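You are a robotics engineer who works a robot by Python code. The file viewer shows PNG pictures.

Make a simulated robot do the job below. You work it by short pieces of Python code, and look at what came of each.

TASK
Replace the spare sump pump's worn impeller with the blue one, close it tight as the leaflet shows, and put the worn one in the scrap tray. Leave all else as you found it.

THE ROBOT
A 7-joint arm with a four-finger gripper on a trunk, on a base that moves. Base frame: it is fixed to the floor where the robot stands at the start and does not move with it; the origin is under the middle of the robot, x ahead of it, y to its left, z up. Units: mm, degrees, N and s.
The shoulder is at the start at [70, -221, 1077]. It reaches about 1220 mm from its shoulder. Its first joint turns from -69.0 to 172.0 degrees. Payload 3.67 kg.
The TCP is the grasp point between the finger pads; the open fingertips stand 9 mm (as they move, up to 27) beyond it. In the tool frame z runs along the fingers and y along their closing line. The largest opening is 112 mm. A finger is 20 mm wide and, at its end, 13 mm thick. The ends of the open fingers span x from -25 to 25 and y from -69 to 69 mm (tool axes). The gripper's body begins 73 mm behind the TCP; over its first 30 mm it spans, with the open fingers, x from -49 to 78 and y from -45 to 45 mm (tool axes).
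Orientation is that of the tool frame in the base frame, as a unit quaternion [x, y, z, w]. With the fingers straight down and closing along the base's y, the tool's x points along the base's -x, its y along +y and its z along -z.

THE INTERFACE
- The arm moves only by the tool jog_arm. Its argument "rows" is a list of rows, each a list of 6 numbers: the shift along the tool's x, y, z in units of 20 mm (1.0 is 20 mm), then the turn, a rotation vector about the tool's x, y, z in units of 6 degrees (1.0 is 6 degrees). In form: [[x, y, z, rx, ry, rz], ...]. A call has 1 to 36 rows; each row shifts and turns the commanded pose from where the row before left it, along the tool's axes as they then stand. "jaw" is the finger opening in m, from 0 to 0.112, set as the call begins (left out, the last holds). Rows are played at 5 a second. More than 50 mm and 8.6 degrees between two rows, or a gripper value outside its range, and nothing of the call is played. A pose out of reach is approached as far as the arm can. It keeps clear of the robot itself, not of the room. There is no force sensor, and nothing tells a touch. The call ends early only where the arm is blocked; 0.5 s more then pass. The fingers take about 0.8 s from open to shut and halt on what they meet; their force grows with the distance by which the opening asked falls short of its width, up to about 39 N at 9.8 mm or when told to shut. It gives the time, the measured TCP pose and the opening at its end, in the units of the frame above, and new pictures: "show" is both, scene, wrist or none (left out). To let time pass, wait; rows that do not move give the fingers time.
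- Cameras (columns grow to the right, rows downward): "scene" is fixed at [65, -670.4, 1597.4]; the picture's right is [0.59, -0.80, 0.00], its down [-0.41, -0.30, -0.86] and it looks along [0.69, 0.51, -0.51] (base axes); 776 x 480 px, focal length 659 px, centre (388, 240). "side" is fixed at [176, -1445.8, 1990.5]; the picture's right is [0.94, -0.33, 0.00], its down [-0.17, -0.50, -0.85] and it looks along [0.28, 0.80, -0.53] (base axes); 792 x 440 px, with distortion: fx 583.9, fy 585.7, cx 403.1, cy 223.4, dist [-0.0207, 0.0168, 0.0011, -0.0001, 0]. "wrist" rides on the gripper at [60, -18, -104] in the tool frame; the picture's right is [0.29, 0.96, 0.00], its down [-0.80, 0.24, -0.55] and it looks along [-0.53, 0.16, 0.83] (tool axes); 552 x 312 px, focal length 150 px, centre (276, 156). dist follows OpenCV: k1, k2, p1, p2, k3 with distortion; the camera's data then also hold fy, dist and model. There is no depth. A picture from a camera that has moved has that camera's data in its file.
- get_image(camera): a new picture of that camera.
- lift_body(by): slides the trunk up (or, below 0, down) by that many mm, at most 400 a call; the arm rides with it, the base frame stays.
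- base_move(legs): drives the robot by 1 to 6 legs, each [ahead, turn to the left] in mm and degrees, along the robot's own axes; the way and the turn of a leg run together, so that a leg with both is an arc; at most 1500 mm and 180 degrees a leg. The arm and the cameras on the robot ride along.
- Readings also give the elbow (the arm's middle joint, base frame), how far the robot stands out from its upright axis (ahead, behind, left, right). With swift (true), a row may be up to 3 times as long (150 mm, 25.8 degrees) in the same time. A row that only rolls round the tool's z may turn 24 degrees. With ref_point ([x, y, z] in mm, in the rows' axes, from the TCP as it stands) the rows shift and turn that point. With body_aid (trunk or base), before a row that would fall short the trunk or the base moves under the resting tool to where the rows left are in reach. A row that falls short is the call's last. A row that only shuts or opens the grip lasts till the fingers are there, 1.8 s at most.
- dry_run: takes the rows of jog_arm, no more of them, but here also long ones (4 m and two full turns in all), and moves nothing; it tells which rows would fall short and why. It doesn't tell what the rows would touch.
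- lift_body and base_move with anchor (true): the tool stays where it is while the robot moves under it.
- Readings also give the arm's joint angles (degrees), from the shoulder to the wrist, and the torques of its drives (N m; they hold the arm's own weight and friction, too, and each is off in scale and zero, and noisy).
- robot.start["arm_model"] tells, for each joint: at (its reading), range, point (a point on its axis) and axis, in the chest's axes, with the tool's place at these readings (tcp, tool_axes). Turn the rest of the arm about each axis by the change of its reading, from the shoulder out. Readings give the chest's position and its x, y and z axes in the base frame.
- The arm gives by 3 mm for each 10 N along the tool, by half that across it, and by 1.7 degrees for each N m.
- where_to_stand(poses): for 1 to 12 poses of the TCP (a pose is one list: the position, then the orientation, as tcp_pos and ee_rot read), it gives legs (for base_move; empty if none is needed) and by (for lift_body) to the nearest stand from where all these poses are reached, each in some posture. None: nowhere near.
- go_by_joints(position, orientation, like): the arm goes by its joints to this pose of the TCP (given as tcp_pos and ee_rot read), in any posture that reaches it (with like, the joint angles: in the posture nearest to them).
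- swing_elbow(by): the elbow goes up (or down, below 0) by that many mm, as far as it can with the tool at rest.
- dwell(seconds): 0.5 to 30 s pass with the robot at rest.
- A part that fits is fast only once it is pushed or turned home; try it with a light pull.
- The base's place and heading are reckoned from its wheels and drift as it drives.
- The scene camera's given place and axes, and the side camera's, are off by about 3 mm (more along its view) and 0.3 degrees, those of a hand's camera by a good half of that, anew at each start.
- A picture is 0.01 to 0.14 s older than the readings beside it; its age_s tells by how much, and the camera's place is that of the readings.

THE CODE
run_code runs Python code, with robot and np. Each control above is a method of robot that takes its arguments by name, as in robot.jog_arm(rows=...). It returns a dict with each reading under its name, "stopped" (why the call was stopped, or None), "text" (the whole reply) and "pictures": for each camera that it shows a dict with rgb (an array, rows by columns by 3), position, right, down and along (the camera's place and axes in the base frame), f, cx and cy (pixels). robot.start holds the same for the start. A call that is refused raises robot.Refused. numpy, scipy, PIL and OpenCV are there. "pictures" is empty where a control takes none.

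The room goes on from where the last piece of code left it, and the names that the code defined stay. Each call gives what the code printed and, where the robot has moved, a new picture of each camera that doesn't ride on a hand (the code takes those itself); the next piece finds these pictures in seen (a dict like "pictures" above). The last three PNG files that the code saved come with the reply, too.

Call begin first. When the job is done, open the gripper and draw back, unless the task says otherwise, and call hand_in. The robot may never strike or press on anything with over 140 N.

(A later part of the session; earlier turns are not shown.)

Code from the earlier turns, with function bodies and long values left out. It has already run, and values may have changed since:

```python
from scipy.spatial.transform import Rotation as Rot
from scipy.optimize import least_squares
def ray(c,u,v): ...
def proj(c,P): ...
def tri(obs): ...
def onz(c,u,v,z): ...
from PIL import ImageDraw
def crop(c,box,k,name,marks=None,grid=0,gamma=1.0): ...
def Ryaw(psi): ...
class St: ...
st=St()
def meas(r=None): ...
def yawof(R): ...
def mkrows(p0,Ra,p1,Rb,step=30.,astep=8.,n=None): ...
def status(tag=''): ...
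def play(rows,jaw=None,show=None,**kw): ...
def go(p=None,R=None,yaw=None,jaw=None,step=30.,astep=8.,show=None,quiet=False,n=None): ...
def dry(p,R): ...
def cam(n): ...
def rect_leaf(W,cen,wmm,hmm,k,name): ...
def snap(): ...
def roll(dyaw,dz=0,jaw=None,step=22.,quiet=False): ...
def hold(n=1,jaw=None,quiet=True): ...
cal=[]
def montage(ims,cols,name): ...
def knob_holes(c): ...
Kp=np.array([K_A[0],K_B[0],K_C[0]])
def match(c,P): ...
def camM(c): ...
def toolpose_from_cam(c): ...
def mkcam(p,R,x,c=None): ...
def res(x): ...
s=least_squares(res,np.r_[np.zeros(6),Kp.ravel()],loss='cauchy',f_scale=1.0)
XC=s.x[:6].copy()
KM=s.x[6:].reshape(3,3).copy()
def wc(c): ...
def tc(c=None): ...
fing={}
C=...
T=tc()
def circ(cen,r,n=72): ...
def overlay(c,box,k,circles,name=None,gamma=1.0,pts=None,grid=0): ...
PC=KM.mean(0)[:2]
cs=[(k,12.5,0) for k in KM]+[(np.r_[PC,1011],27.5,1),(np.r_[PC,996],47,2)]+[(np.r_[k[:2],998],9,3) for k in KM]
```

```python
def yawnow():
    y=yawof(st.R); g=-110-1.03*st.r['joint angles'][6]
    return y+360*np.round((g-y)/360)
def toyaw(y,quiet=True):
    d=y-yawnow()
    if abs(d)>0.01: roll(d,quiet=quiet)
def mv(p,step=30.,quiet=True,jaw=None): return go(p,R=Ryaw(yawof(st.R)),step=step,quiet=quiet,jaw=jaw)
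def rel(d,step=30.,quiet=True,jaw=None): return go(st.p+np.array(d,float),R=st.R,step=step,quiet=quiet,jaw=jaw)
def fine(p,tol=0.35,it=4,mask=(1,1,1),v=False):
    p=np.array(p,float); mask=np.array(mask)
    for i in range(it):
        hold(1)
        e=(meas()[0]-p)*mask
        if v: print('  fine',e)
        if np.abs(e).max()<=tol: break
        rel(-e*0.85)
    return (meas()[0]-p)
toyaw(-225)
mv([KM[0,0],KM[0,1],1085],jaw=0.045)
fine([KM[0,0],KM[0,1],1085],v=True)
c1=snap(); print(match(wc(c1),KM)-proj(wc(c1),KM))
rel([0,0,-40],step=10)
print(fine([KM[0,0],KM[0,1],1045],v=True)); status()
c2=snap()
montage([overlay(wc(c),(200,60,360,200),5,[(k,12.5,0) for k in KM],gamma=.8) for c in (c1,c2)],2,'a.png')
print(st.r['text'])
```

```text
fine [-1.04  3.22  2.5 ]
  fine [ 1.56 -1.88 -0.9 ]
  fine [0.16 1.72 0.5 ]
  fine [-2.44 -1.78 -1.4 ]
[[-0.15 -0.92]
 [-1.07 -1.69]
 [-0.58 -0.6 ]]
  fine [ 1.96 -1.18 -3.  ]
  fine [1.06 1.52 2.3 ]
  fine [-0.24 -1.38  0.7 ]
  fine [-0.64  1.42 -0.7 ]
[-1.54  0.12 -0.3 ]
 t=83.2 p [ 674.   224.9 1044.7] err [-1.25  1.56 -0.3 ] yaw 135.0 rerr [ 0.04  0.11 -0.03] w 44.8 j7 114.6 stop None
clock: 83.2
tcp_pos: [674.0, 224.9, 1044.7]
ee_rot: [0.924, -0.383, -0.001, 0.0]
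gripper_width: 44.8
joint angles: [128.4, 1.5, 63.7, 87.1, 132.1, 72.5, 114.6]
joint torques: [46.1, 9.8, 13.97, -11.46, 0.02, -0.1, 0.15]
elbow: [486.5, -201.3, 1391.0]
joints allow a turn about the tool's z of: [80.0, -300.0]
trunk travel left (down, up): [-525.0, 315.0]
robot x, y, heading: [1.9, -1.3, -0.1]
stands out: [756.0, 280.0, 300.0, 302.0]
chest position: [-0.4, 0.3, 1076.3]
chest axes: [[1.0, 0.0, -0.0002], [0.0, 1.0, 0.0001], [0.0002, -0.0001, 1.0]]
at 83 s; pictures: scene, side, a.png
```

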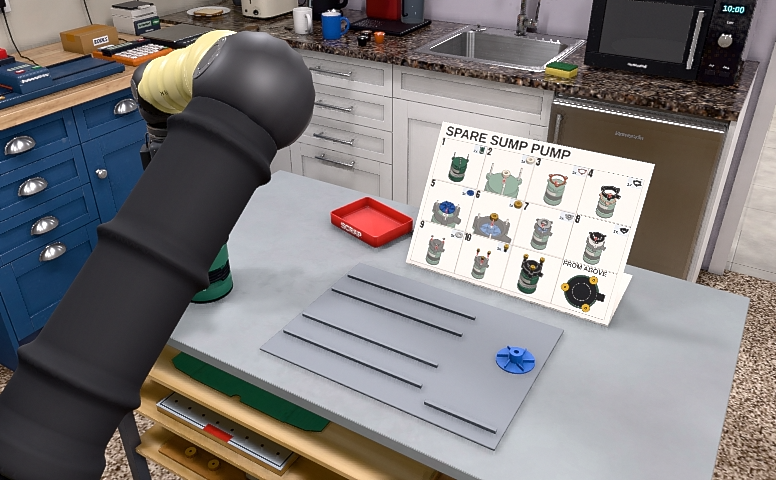

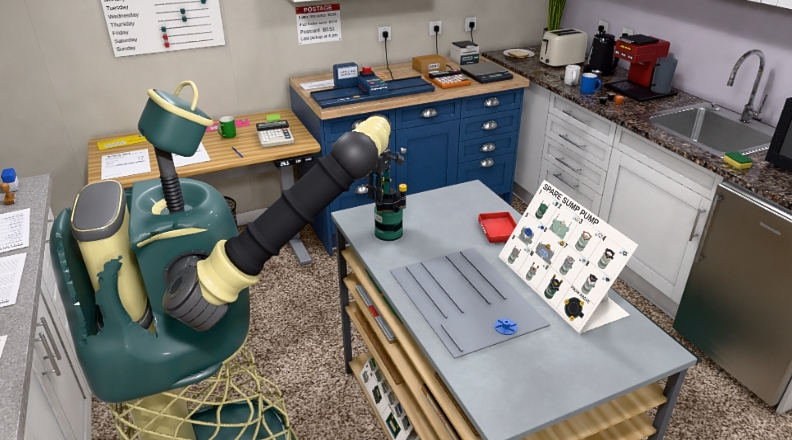

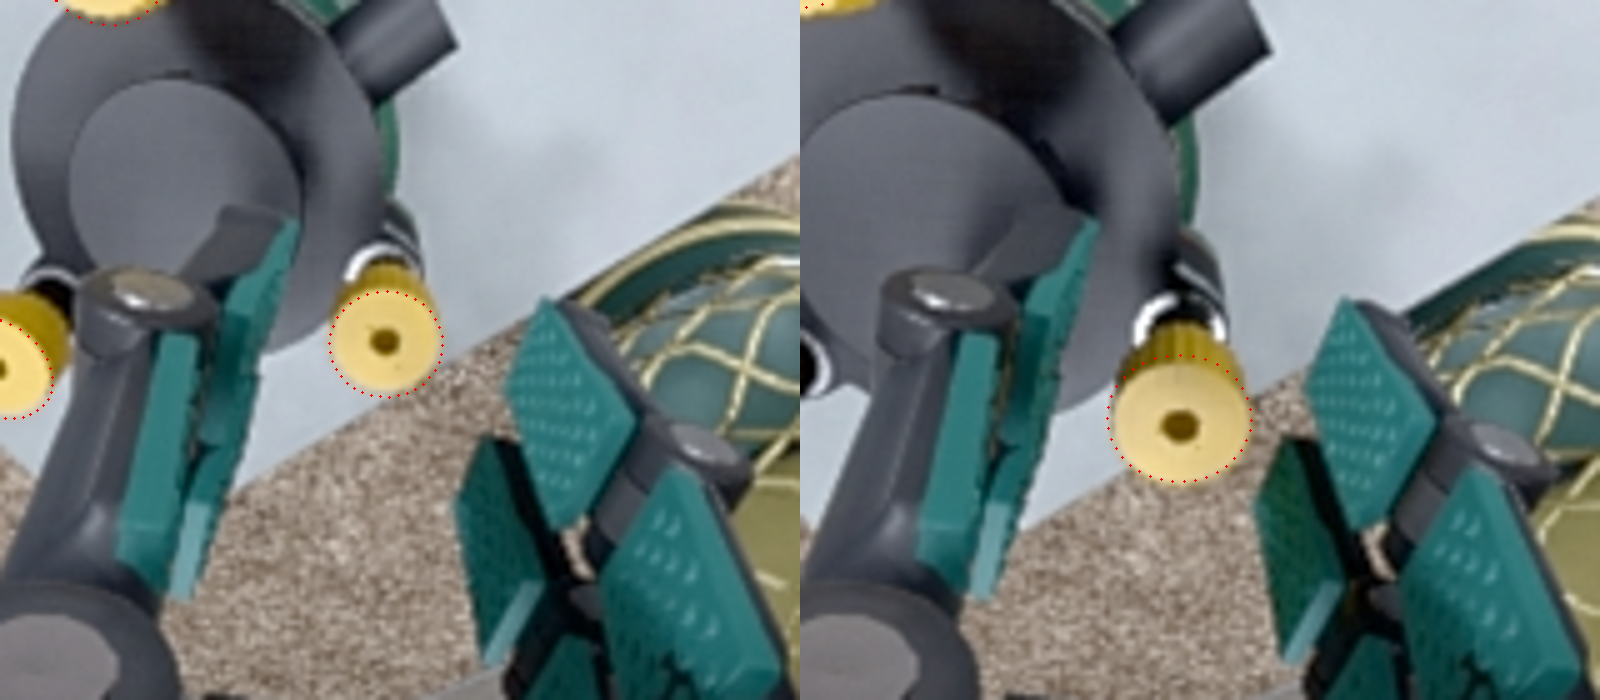

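```python
def vis_pos(c,P,obs):
    # tool position from known points, with the commanded rotation
    ok=~np.isnan(obs[:,0])
    f=lambda d: np.r_[(proj(mkcam(np.r_[d,c['pc'][2]],c['Rc'],XC),P[ok])-obs[ok]).ravel()]
    return least_squares(f,c['pc'][:2]).x
ex=[]
for d in [(0,0,0),(0,0,0),(1,0,0),(0,0,0),(1,0,0),(-1,0,0),(-1,0,0),(0,1,0),(0,1,0),(0,-.5,0),(0,-.5,0),(0,-.5,0),(0,-.5,0),(0,0,0),(0,0,0)]:
    rel(d); r1=meas()[0]; hold(2); c=snap(); o=match(wc(c),KM); o[1:]=np.nan
    v=vis_pos(c,KM,o)
    print('cmd',c['pc'],'read1',r1-c['pc'],'read2',c['pm']-c['pc'],'camread',toolpose_from_cam(c)[0]-c['pc'],'vis',v-c['pc'][:2])
```

```text
cmd [ 675.25  223.34 1045.  ] read1 [-1.35  1.66 -0.3 ] read2 [-1.35  1.56 -0.3 ] camread [-0.41  0.44 -0.42] vis [-0.15  1.25]
cmd [ 675.25  223.34 1045.  ] read1 [-1.35  1.66 -0.3 ] read2 [-1.35  1.66 -0.3 ] camread [-0.41  0.54 -0.32] vis [-0.15  1.27]
cmd [ 676.25  223.34 1045.  ] read1 [ 0.05 -0.34 -0.  ] read2 [ 0.05 -0.24 -0.2 ] camread [-0.81 -0.06 -0.22] vis [-0.7   0.71]
cmd [ 676.25  223.34 1045.  ] read1 [ 0.05 -0.24 -0.2 ] read2 [ 0.05 -0.24 -0.2 ] camread [-0.81 -0.06 -0.22] vis [-0.71  0.74]
cmd [ 677.25  223.34 1045.  ] read1 [-0.25  1.46 -0.2 ] read2 [-0.15  1.36 -0.3 ] camread [0.3  1.37 0.13] vis [-0.23  1.07]
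cmd [ 676.25  223.34 1045.  ] read1 [ 0.05 -0.24 -0.3 ] read2 [ 0.35 -0.34 -0.4 ] camread [-0.31  1.13  0.04] vis [-0.75  1.36]
cmd [ 675.25  223.34 1045.  ] read1 [1.25 1.06 0.9 ] read2 [-0.55  1.46  0.1 ] camread [-0.63  1.91  0.36] vis [-0.61  1.21]
cmd [ 675.25  224.34 1045.  ] read1 [ 0.15  1.16 -1.1 ] read2 [ 0.05  1.06 -1.2 ] camread [ 1.18  1.8  -1.42] vis [0.16 1.48]
cmd [ 675.25  225.34 1045.  ] read1 [0.45 2.86 0.6 ] read2 [0.45 2.76 0.5 ] camread [1.25 1.94 0.79] vis [0.08 2.02]
cmd [ 675.25  224.84 1045.  ] read1 [ 0.65  1.56 -0.1 ] read2 [ 0.75  1.46 -0.  ] camread [-0.08  1.37  0.51] vis [-0.42  1.6 ]
cmd [ 675.25  224.34 1045.  ] read1 [ 1.05  0.96 -0.6 ] read2 [ 1.05  0.96 -0.6 ] camread [2.82 2.07 0.44] vis [0.64 1.13]
cmd [ 675.25  223.84 1045.  ] read1 [0.55 0.66 0.3 ] read2 [0.65 0.46 0.2 ] camread [0.78 1.32 0.75] vis [-0.09  0.88]
cmd [ 675.25  223.34 1045.  ] read1 [0.65 0.96 0.2 ] read2 [0.65 0.96 0.2 ] camread [0.79 1.81 0.74] vis [-0.13  1.4 ]
cmd [ 675.25  223.34 1045.  ] read1 [0.65 0.96 0.2 ] read2 [0.65 0.96 0.2 ] camread [0.79 1.81 0.74] vis [-0.13  1.4 ]
cmd [ 675.25  223.34 1045.  ] read1 [0.65 0.96 0.2 ] read2 [0.65 0.96 0.2 ] camread [0.79 1.81 0.74] vis [-0.12  1.4 ]
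at 97 s; pictures: scene, side
```

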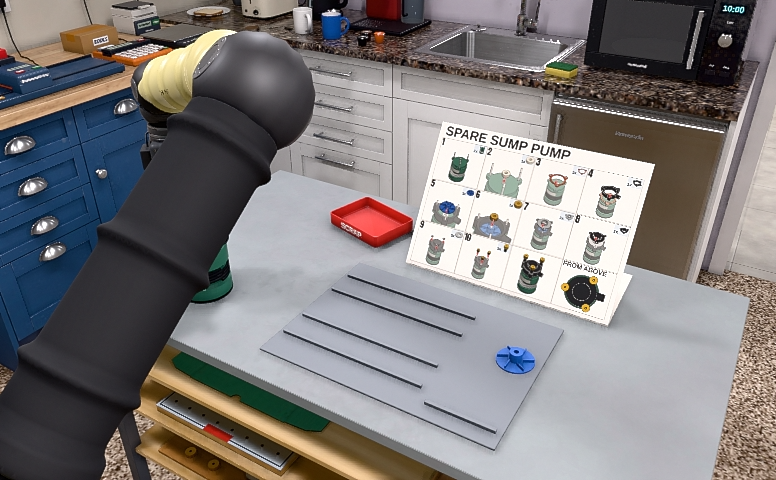

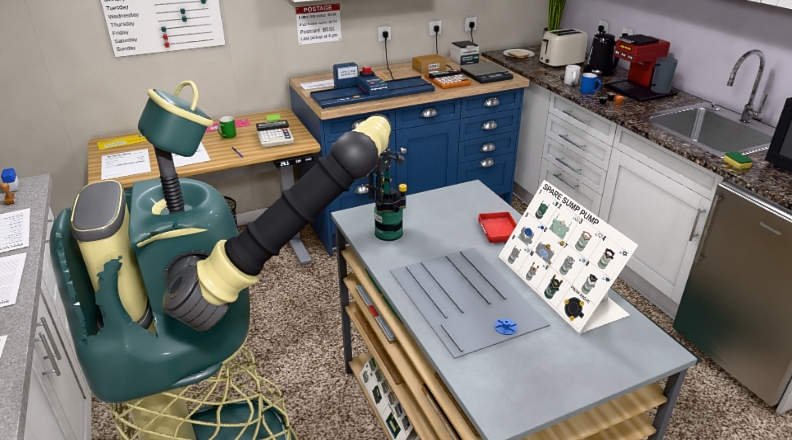

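```python
st.p=st.p+np.array([0,1.25,-0.15])
mv([KM[0,0],KM[0,1],1045]); hold(1)
hold(6,jaw=0.010); status('gripped'); print(st.r['joint torques'])
g0=snap(); ims=[g0]
def tq(): return np.array(st.r['joint torques'])
def yerr(): return np.degrees(Rot.from_matrix(meas()[1]@st.R.T).as_rotvec())[2]
for i in range(8):
    roll(3 if i<4 else 8,quiet=True); c=snap(); ims.append(c)
    print('yaw',round(yawnow(),1),'yerr %.2f'%yerr(),'tq',tq()[4:],'w',c['w'],'err',c['pm']-c['pc'],(match(wc(c),KM)-proj(wc(c),KM)).ravel())
montage([overlay(wc(c),(160,20,360,200),4,[(k,12.5,0) for k in KM],gamma=.8) for c in (ims[0],ims[-1])],2,'a.png')
```

```text
gripped t=99.5 p [ 676.2  224.3 1045.2] err [ 0.66 -0.48  0.2 ] yaw 135.0 rerr [ 0.15  0.06 -0.03] w 22.1 j7 114.6 stop None
[46.2, 11.64, 14.15, -10.91, 0.05, -0.16, 0.09]
yaw -222.0 yerr -0.09 tq [-0.34 -0.3   0.09] w 22.1 err [ 0.66 -0.38  0.2 ] [-0.05 -0.63 -0.24 -1.31 -0.24 -0.52]
yaw -219.0 yerr -0.37 tq [-0.35 -0.3   0.14] w 22.1 err [ 0.66 -0.38  0.2 ] [ 0.   -0.66 -0.93 -0.99 -0.06 -0.13]
yaw -216.0 yerr -0.47 tq [-0.63 -0.12  0.06] w 22.1 err [ 0.66 -0.38  0.2 ] [ 0.02 -0.59 -1.07 -0.8   0.03  0.11]
yaw -213.0 yerr -0.24 tq [-0.39 -0.1   0.22] w 22.1 err [ 0.66 -0.38  0.2 ] [ 0.05 -0.64 -0.92 -1.18 -0.04 -0.08]
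yaw -205.0 yerr -0.43 tq [-0.21 -0.28  0.06] w 22.1 err [ 0.66 -0.38  0.2 ] [ 0.24 -0.59 -0.66 -1.07  0.16 -0.1 ]
yaw -197.0 yerr -0.14 tq [-0.36 -0.11  0.12] w 22.1 err [ 0.66 -0.38  0.2 ] [ 0.69 -0.57 -0.19 -0.55  0.37 -0.28]
yaw -189.0 yerr -0.18 tq [-0.63 -0.18  0.  ] w 22.1 err [ 0.66 -0.28  0.2 ] [ 1.96 -0.89 -0.71 -0.1   0.22  0.09]
yaw -181.0 yerr -0.38 tq [-0.55 -0.01  0.08] w 22.1 err [ 0.66 -0.28  0.2 ] [ 0.97 -1.13 -0.44 -1.31  0.21  0.03]
at 104 s; pictures: scene, side, a.png
```

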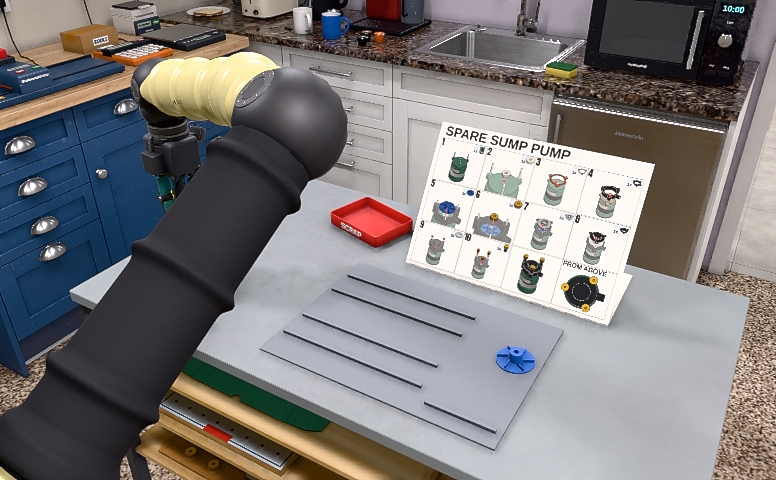

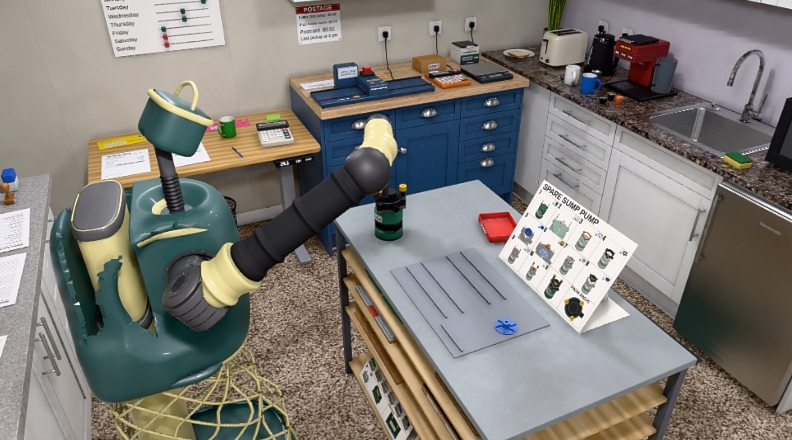

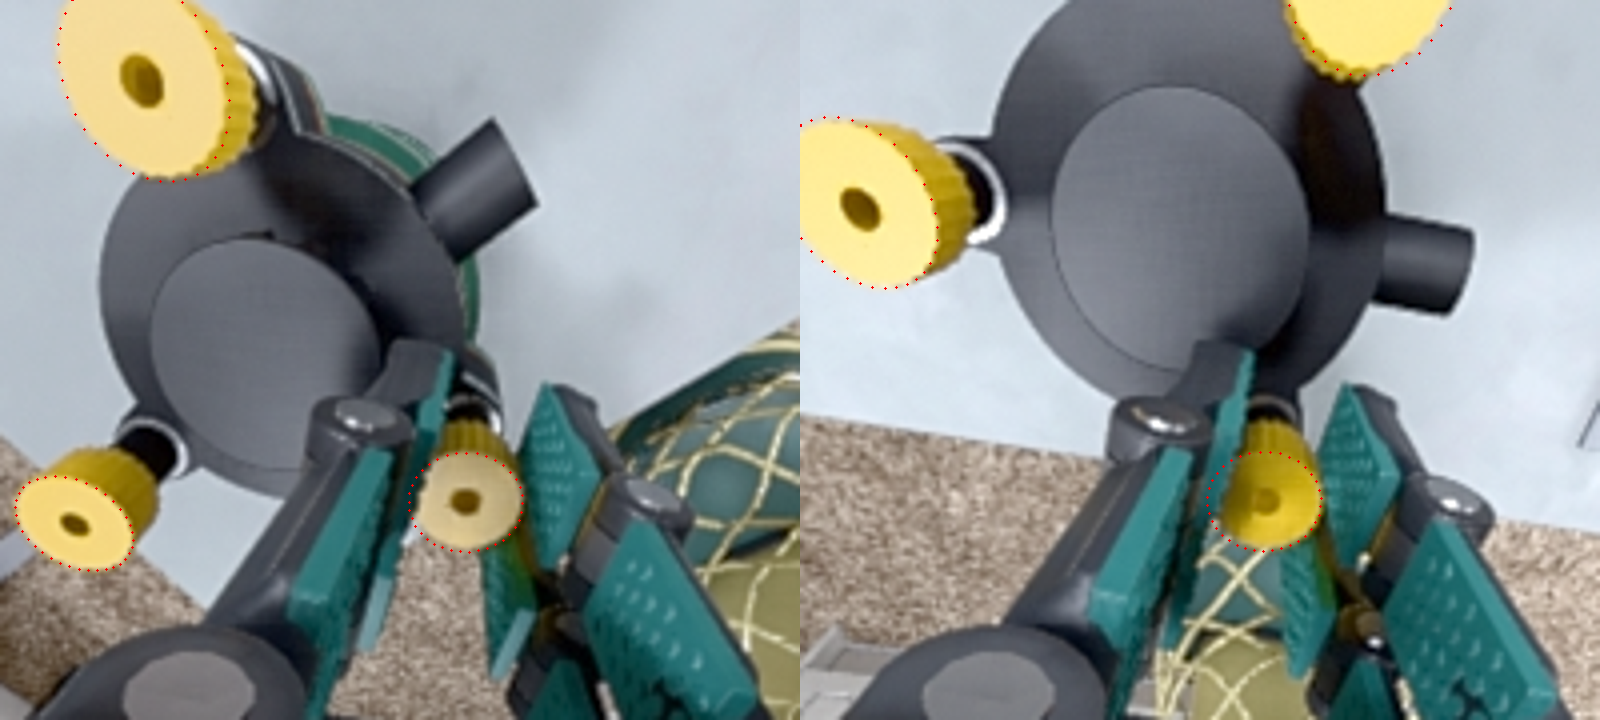

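```python
def fitcam(c,P,obs,zsig=0.4):
    ok=~np.isnan(obs[:,0])
    p0=(c['pc']+c['pm'])/2
    def f(x):
        R=Rot.from_rotvec(np.radians(x[3:])).as_matrix()@c['Rm']
        return np.r_[(proj(mkcam(p0+x[:3],R,XC),P[ok])-obs[ok]).ravel()/0.2,x[:2]/1.0,x[2]/zsig,x[3:]/0.1]
    x=least_squares(f,np.zeros(6)).x
    R=Rot.from_rotvec(np.radians(x[3:])).as_matrix()@c['Rm']
    d=mkcam(p0+x[:3],R,XC,c); d['p']=p0+x[:3]; d['R']=R; return d
def height_on_axis(cm,uv,xy):
    f=lambda z:(proj(cm,[xy[0],xy[1],z[0]])[0]-uv)
    s=least_squares(f,[1030.]); return s.x[0],s.fun
def knobz(k,c=None,others=None):
    c=c or snap(); P=KM.copy(); P[k,2]=st.p[2]-10.5; o=match(wc(c),P); oo=o.copy(); oo[k]=np.nan
    if others is not None:
        for i in range(3):
            if i not in others: oo[i]=np.nan
    cm=fitcam(c,KM,oo); return height_on_axis(cm,o[k],KM[k])
print('start',knobz(0,g0))
roll(45-yawnow(),dz=0.8,step=15); print(tq())
hold(3,jaw=0.04)
toyaw(-225); hold(1)
print(knobz(0))
```

```text
start (np.float64(1033.9768209237911), array([-0.09,  0.  ]))
roll t=107.8 p [ 675.9  224.2 1045.8] err [ 0.36 -0.58  0.  ] yaw 45.0 rerr [ 0.15 -0.06  0.03] w 22.1 j7 -142.9 stop None
[54.66  4.98 20.91 -4.97 -0.63 -0.07  0.1 ]
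(np.float64(1034.8634140070283), array([ 0.05, -0.  ]))
at 113 s; pictures: scene, side
```

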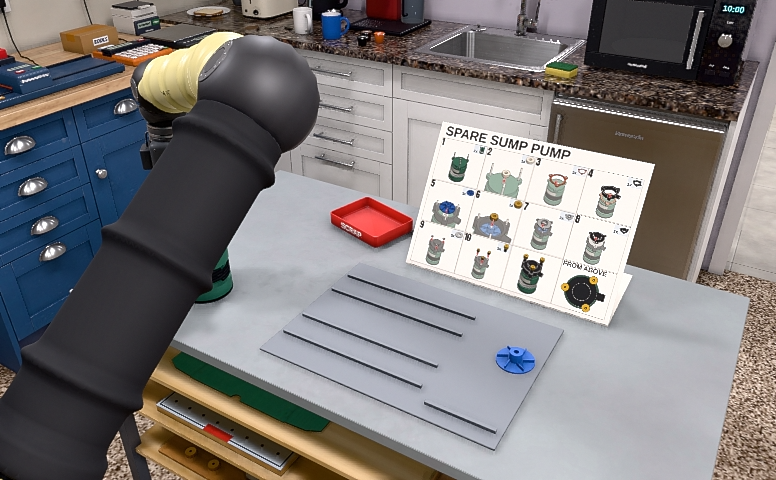

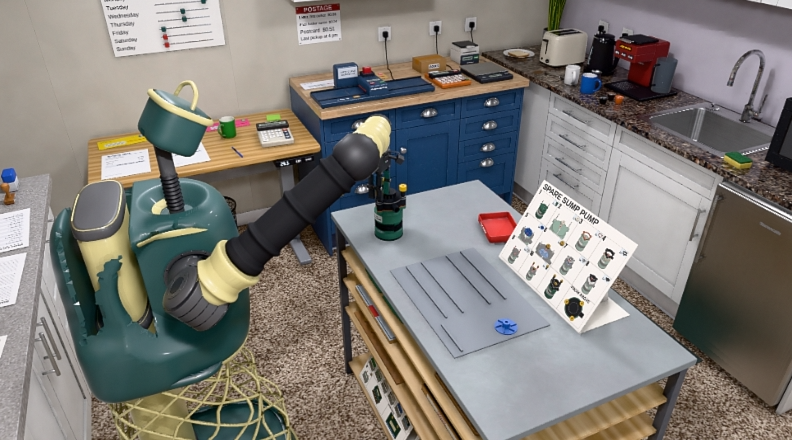

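```python
turned={0:270.}
def unscrew_stroke(k,pitch=1.0,pull=2.5,y0=-225,y1=45,jaw=0.010):
    toyaw(y0); hold(4,jaw=jaw); w=st.r['gripper_width']
    roll(y1-y0,dz=pitch*(y1-y0)/360,step=18,quiet=True); turned[k]=turned.get(k,0)+y1-y0
    a=snap(); t0=tq(); e0=meas()[0]-st.p
    rel([0,0,pull]); hold(1); b=snap(); t1=tq(); e1=meas()[0]-st.p
    print('turned',turned[k],'w',w,b['w'],'e0',e0,'e1',e1,'dtq',(t1-t0)[:4])
    return a,b
a,b=unscrew_stroke(0)
rel([0,0,-2.5]); hold(3,jaw=0.04); toyaw(-225); hold(1); print(knobz(0))
a2,b2=unscrew_stroke(0)
montage([crop(c,(200,70,360,210),4,None,gamma=.8) for c in (a,b,a2,b2)],2,'a.png')
```

```text
turned 540.0 w 22.4 22.4 e0 [ 0.56 -0.28  0.85] e1 [ 0.56 -0.28 -1.65] dtq [ 3.43 -0.3   2.28 -2.25]
(np.float64(1035.3505342917977), array([ 0.12, -0.  ]))
turned 810.0 w 22.1 22.1 e0 [0.06 0.02 1.2 ] e1 [ 0.06  0.02 -1.3 ] dtq [ 3.38  1.45  3.45 -0.7 ]
at 129 s; pictures: scene, side, a.png
```

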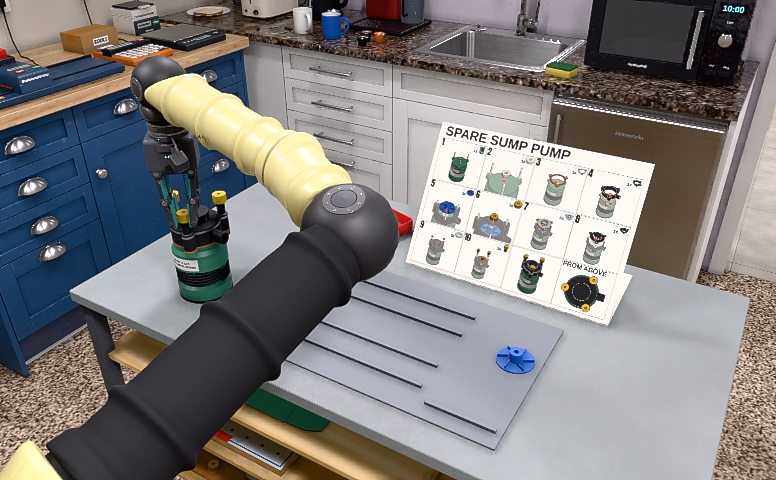

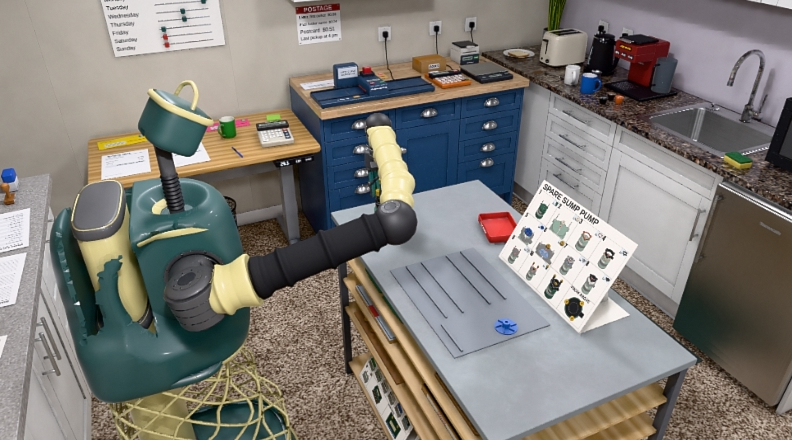

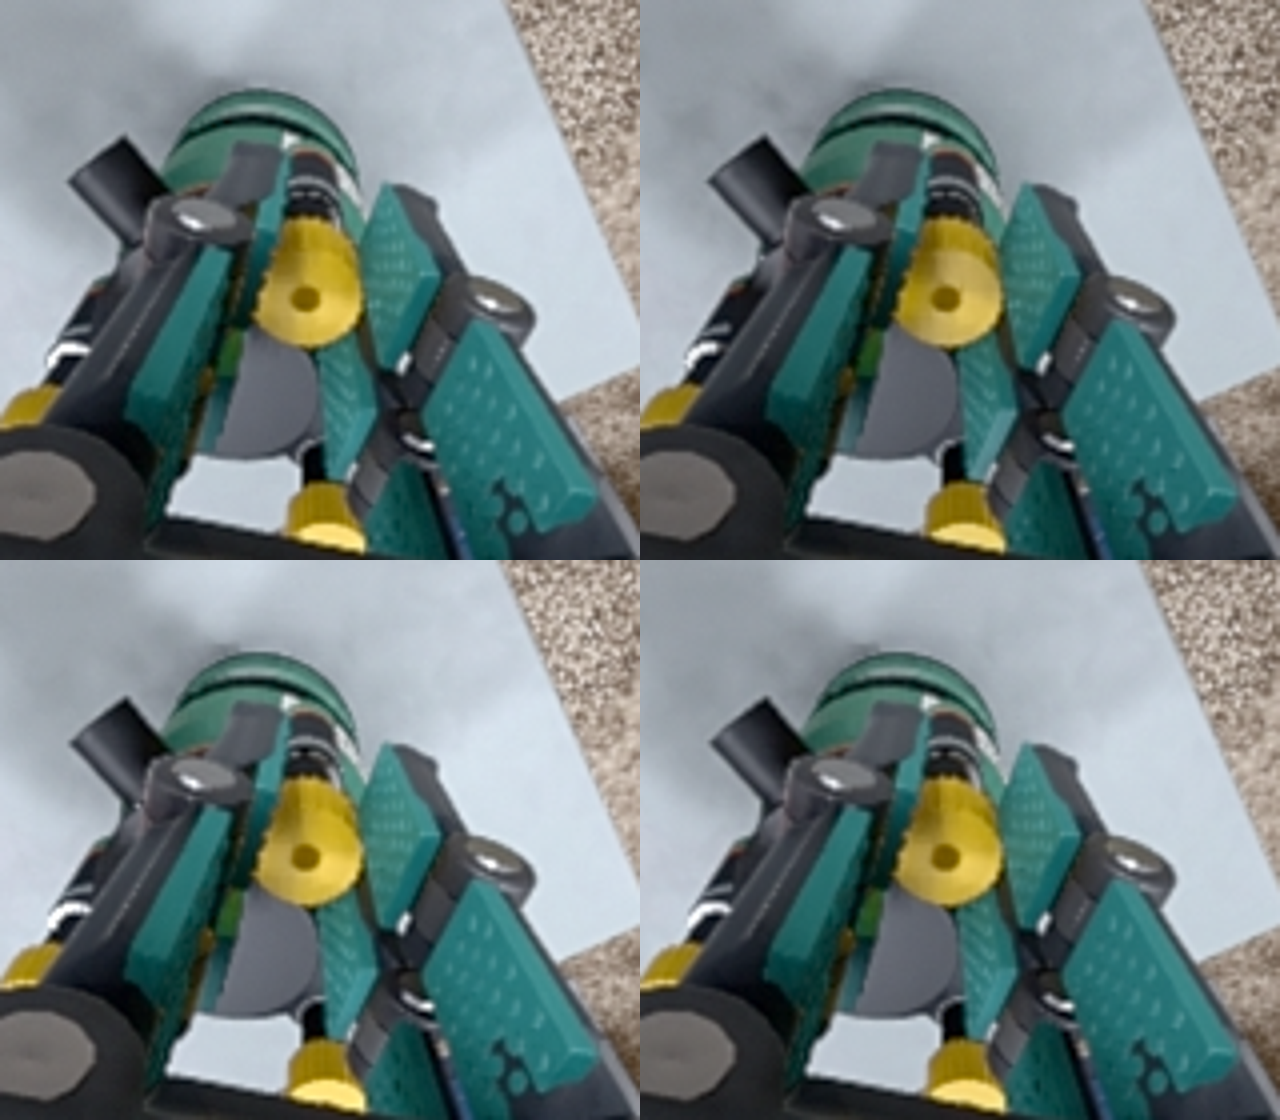

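```python
def unscrew_loop(k,nmax=6,pitch=1.25,first=False,others=None):
    for i in range(nmax):
        if not (first and i==0):
            rel([0,0,-2.5]); hold(3,jaw=0.04); toyaw(-225); hold(1)
            try: print('  top z %.2f'%knobz(k,others=others)[0],'tcp z',st.p[2].round(2))
            except Exception as e: print(e)
        a,b=unscrew_stroke(k,pitch=pitch)
        if b['pm'][2]-a['pm'][2]>0.9: print('FREE?'); return True,a,b
    return False,a,b
ok,a,b=unscrew_loop(0,nmax=5)
montage([crop(c,(200,70,360,210),4,None,gamma=.8) for c in (a,b)],2,'a.png')
```

```text
top z 1035.70 tcp z 1047.3
turned 1080.0 w 22.3 22.3 e0 [ 0.16 -1.58  2.46] e1 [ 0.16 -1.58 -0.04] dtq [ 2.26 -0.49  2.23 -2.24]
  top z 1036.63 tcp z 1048.24
turned 1350.0 w 22.4 22.4 e0 [ 0.16 -0.88  2.63] e1 [ 0.26 -0.88  0.13] dtq [ 3.    0.97  3.18 -0.92]
  top z 1037.11 tcp z 1049.17
turned 1620.0 w 22.5 22.5 e0 [-0.24 -1.28  3.69] e1 [-0.84  0.22  3.89] dtq [-0.04 -0.83  0.69 -1.32]
FREE?
at 160 s; pictures: scene, side, a.png
```

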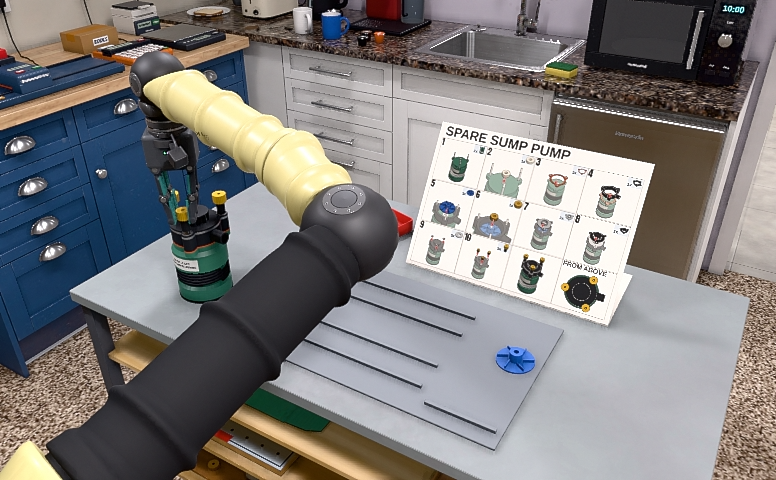

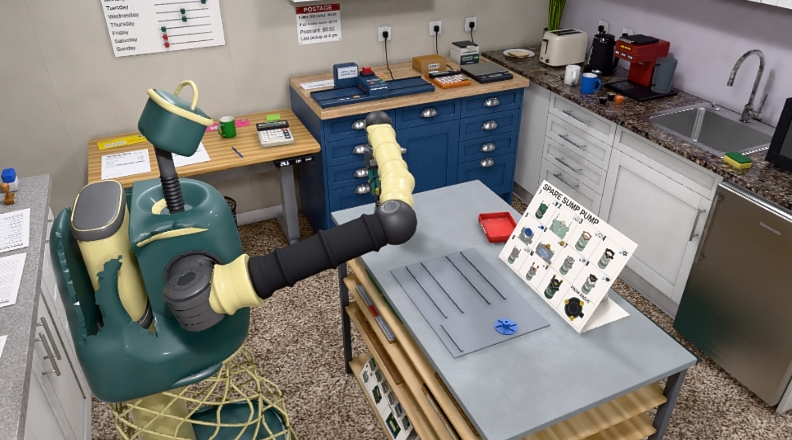

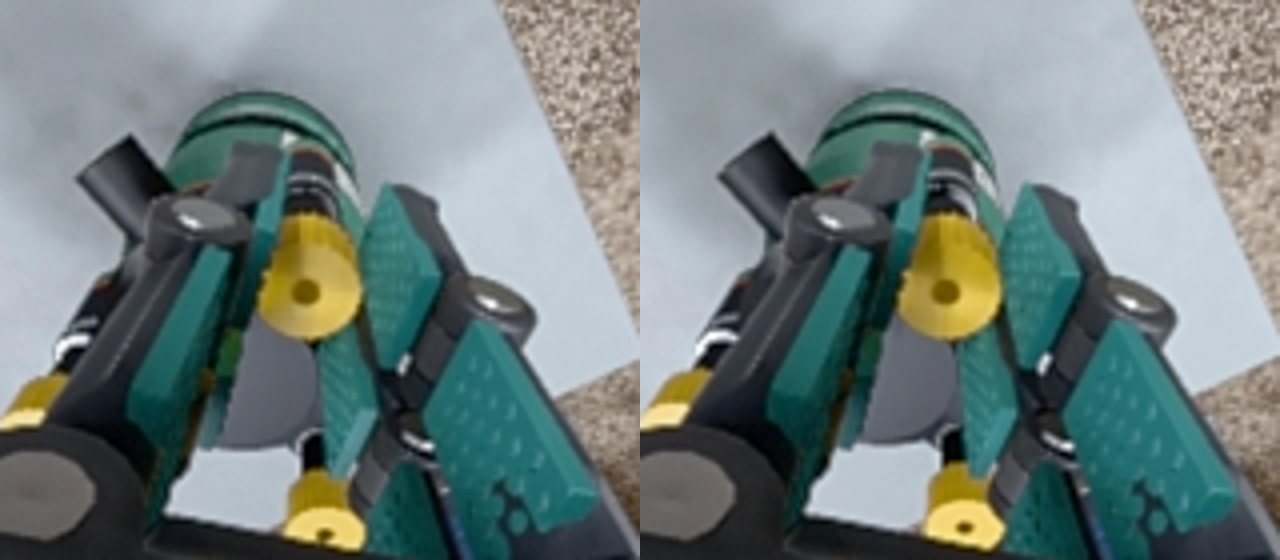

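```python
ims=[]
for d in (3,4,5,6,12):
    rel([0,0,d],step=3); status(); ims.append(cam('scene'))
hk=snap()
montage([crop(c,(155,160,245,260),5,None,gamma=.7) for c in ims]+[crop(hk,(235,80,325,180),5,None,gamma=.7)],3,'a.png')
print(st.r['text'])
```

```text
t=160.5 p [ 674.3  224.5 1058.9] err [-1.24 -0.28  3.29] yaw 44.7 rerr [-0.04  0.11 -0.33] w 22.5 j7 -142.6 stop None
 t=161.1 p [ 675.5  223.8 1063.4] err [-0.04 -0.98  3.79] yaw 44.7 rerr [-0.04  0.11 -0.33] w 22.5 j7 -142.7 stop None
 t=162.0 p [ 676.1  225.3 1069.9] err [0.56 0.52 5.29] yaw 44.7 rerr [ 0.11  0.04 -0.33] w 22.5 j7 -142.8 stop None
 t=162.6 p [ 675.3  222.5 1076.3] err [-0.24 -2.28  5.69] yaw 44.7 rerr [ 0.11  0.04 -0.33] w 21.9 j7 -142.9 stop None
 t=163.7 p [ 676.2  225.2 1085.8] err [0.66 0.42 3.19] yaw 44.7 rerr [-0.04  0.11 -0.33] w 21.9 j7 -143.1 stop None
clock: 163.7
tcp_pos: [676.2, 225.2, 1085.8]
ee_rot: [-0.38, 0.925, 0.0, -0.001]
gripper_width: 21.9
joint angles: [105.1, 5.6, 97.3, 84.9, 104.6, 99.8, -143.1]
joint torques: [51.53, 3.8, 18.13, -3.69, 0.19, -0.01, 0.16]
elbow: [572.0, -235.9, 1218.6]
joints allow a turn about the tool's z of: [340.0, -30.0]
trunk travel left (down, up): [-525.0, 315.0]
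robot x, y, heading: [1.9, -1.3, -0.1]
stands out: [726.0, 280.0, 300.0, 311.0]
chest position: [-0.5, -0.5, 1077.5]
chest axes: [[1.0, 0.0, -0.0003], [0.0, 1.0, 0.0001], [0.0003, -0.0001, 1.0]]
at 164 s; pictures: scene, side, a.png
```

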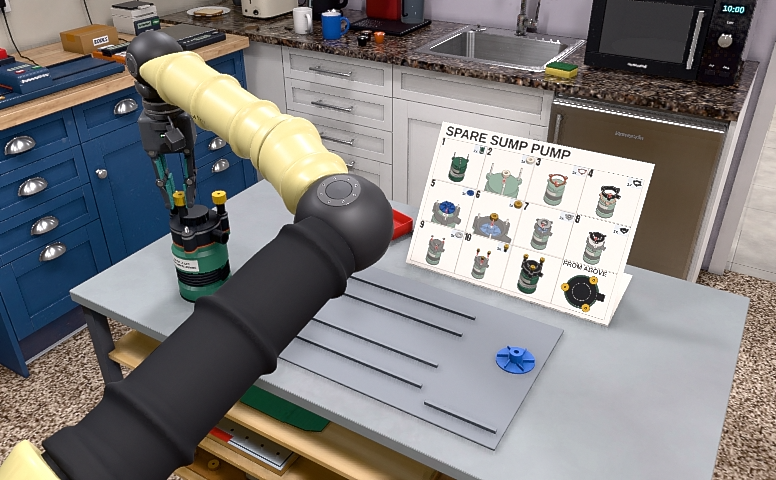

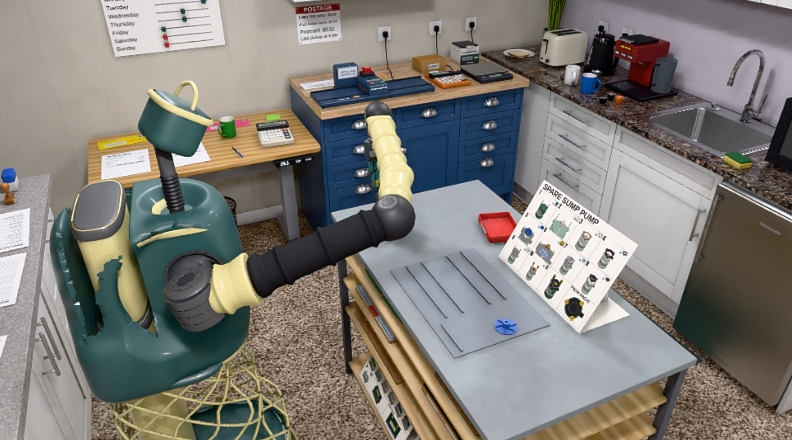

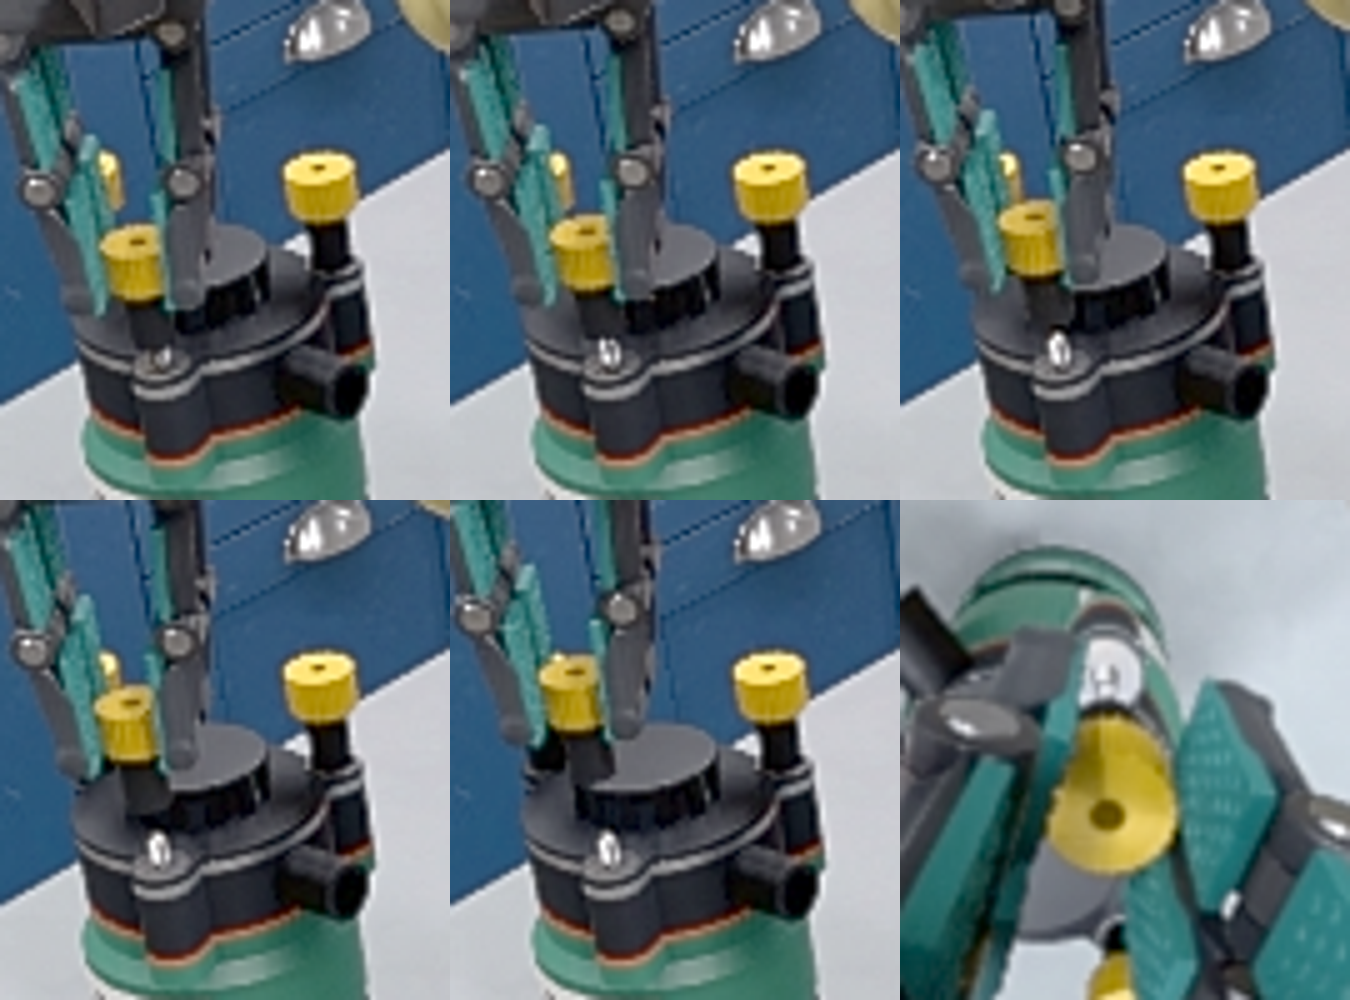

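```python
toyaw(-200)
def vispose(P=KM,idx=(1,2)):
    hold(1); c=snap(); o=match(wc(c),P)
    for i in range(3):
        if i not in idx: o[i]=np.nan
    c2=dict(c); c2['pc']=c['pm']
    cm=fitcam(c2,P,o,zsig=3.); return cm['p']-c['pc'], c['pm']-c['pc']
print(vispose())
for t in range(2):
    play([[0,0,-0.0025,0,0,0]]*30); print('tiny up',vispose())
for t in range(2):
    rel([0,0,2.5]); hold(1); rel([0,0,-2.5]); print('updown',vispose())
for t in range(2):
    roll(180,dz=0.75,step=18,quiet=True); roll(-180,quiet=True); print('roll',vispose())
```

```text
(array([ 0.  , -0.21,  3.98]), array([0.36, 0.22, 3.69]))
tiny up (array([ 0.39, -0.28,  6.01]), array([ 0.56, -0.38,  6.99]))
tiny up (array([-1.  ,  0.03,  6.74]), array([-1.54, -0.58,  6.39]))
updown (array([-0.4 , -0.27,  7.13]), array([ 0.16, -0.08,  7.69]))
updown (array([-0.53, -0.39,  7.46]), array([-1.54, -0.98,  7.99]))
roll (array([-0.5 ,  0.29,  7.23]), array([-0.14,  0.42,  6.64]))
roll (array([-0.4 , -0.27,  7.69]), array([-1.24, -0.18,  8.79]))
at 193 s; pictures: scene, side
```

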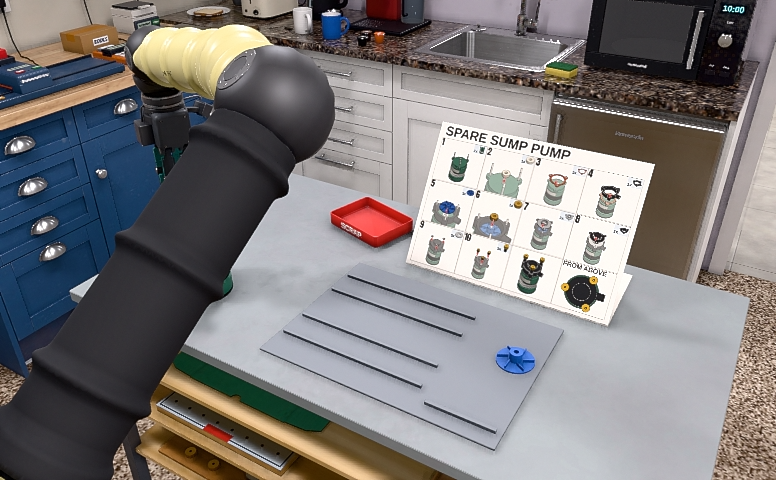

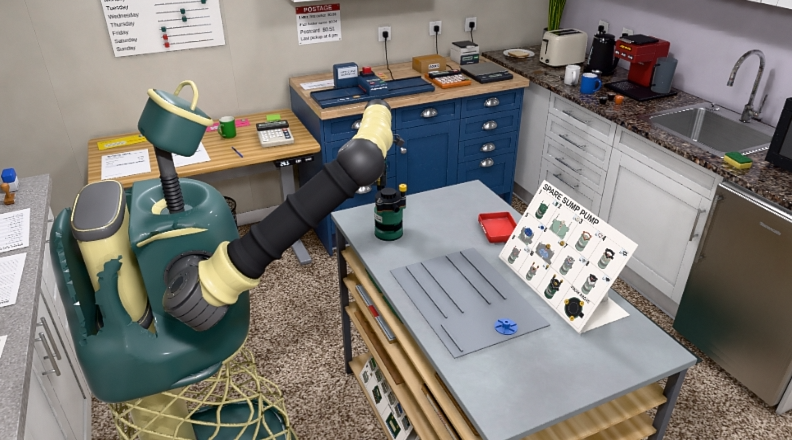

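```python
_play=play
def play(rows,jaw=None,show=None,**kw):
    out=[]; car=np.zeros(3)
    for r in rows:
        r=np.array(r,float); want=r[:3]*20+car; q=np.round(want*10)/10; car=want-q
        out.append(list(q/20)+list(r[3:]))
    return _play(out,jaw,show,**kw)
st.p=st.p+np.array([-0.4,-0.1,7.5])
def sync(n=6,amp=1.0,apply=True):
    # average several fresh readings in free air
    E=[];A=[]
    for i in range(n):
        rel([0,0,amp*(1 if i%2==0 else -1)]); p,R=meas(); E.append(p-st.p); A.append(Rot.from_matrix(R@st.R.T).as_rotvec())
    e=np.mean(E,0); a=np.mean(A,0)
    print('sync',e,'+-',np.std(E,0)/np.sqrt(n),'rot',np.degrees(a))
    if apply: st.p=st.p+e; st.R=Rot.from_rotvec(a).as_matrix()@st.R
sync(8,apply=False)
toyaw(-90)
mv([760,100,1095]); mv([800,-60,1000]); hold(1)
m1=snap(); sA=cam('scene')
mv([800,-200,1000]); hold(1); m2=snap()
toyaw(0); hold(1); m3=snap()
crop(m1,(0,0,552,220),3,'a.png',grid=20); crop(m2,(0,0,552,220),3,'b.png',grid=20); crop(m3,(0,0,552,220),3,'c.png',grid=20)
```

```text
sync [ 0.06 -0.65  0.71] +- [0.26 0.3  0.31] rot [ 0.02  0.11 -0.04]
at 206 s; pictures: scene, side, a.png, b.png, c.png
```

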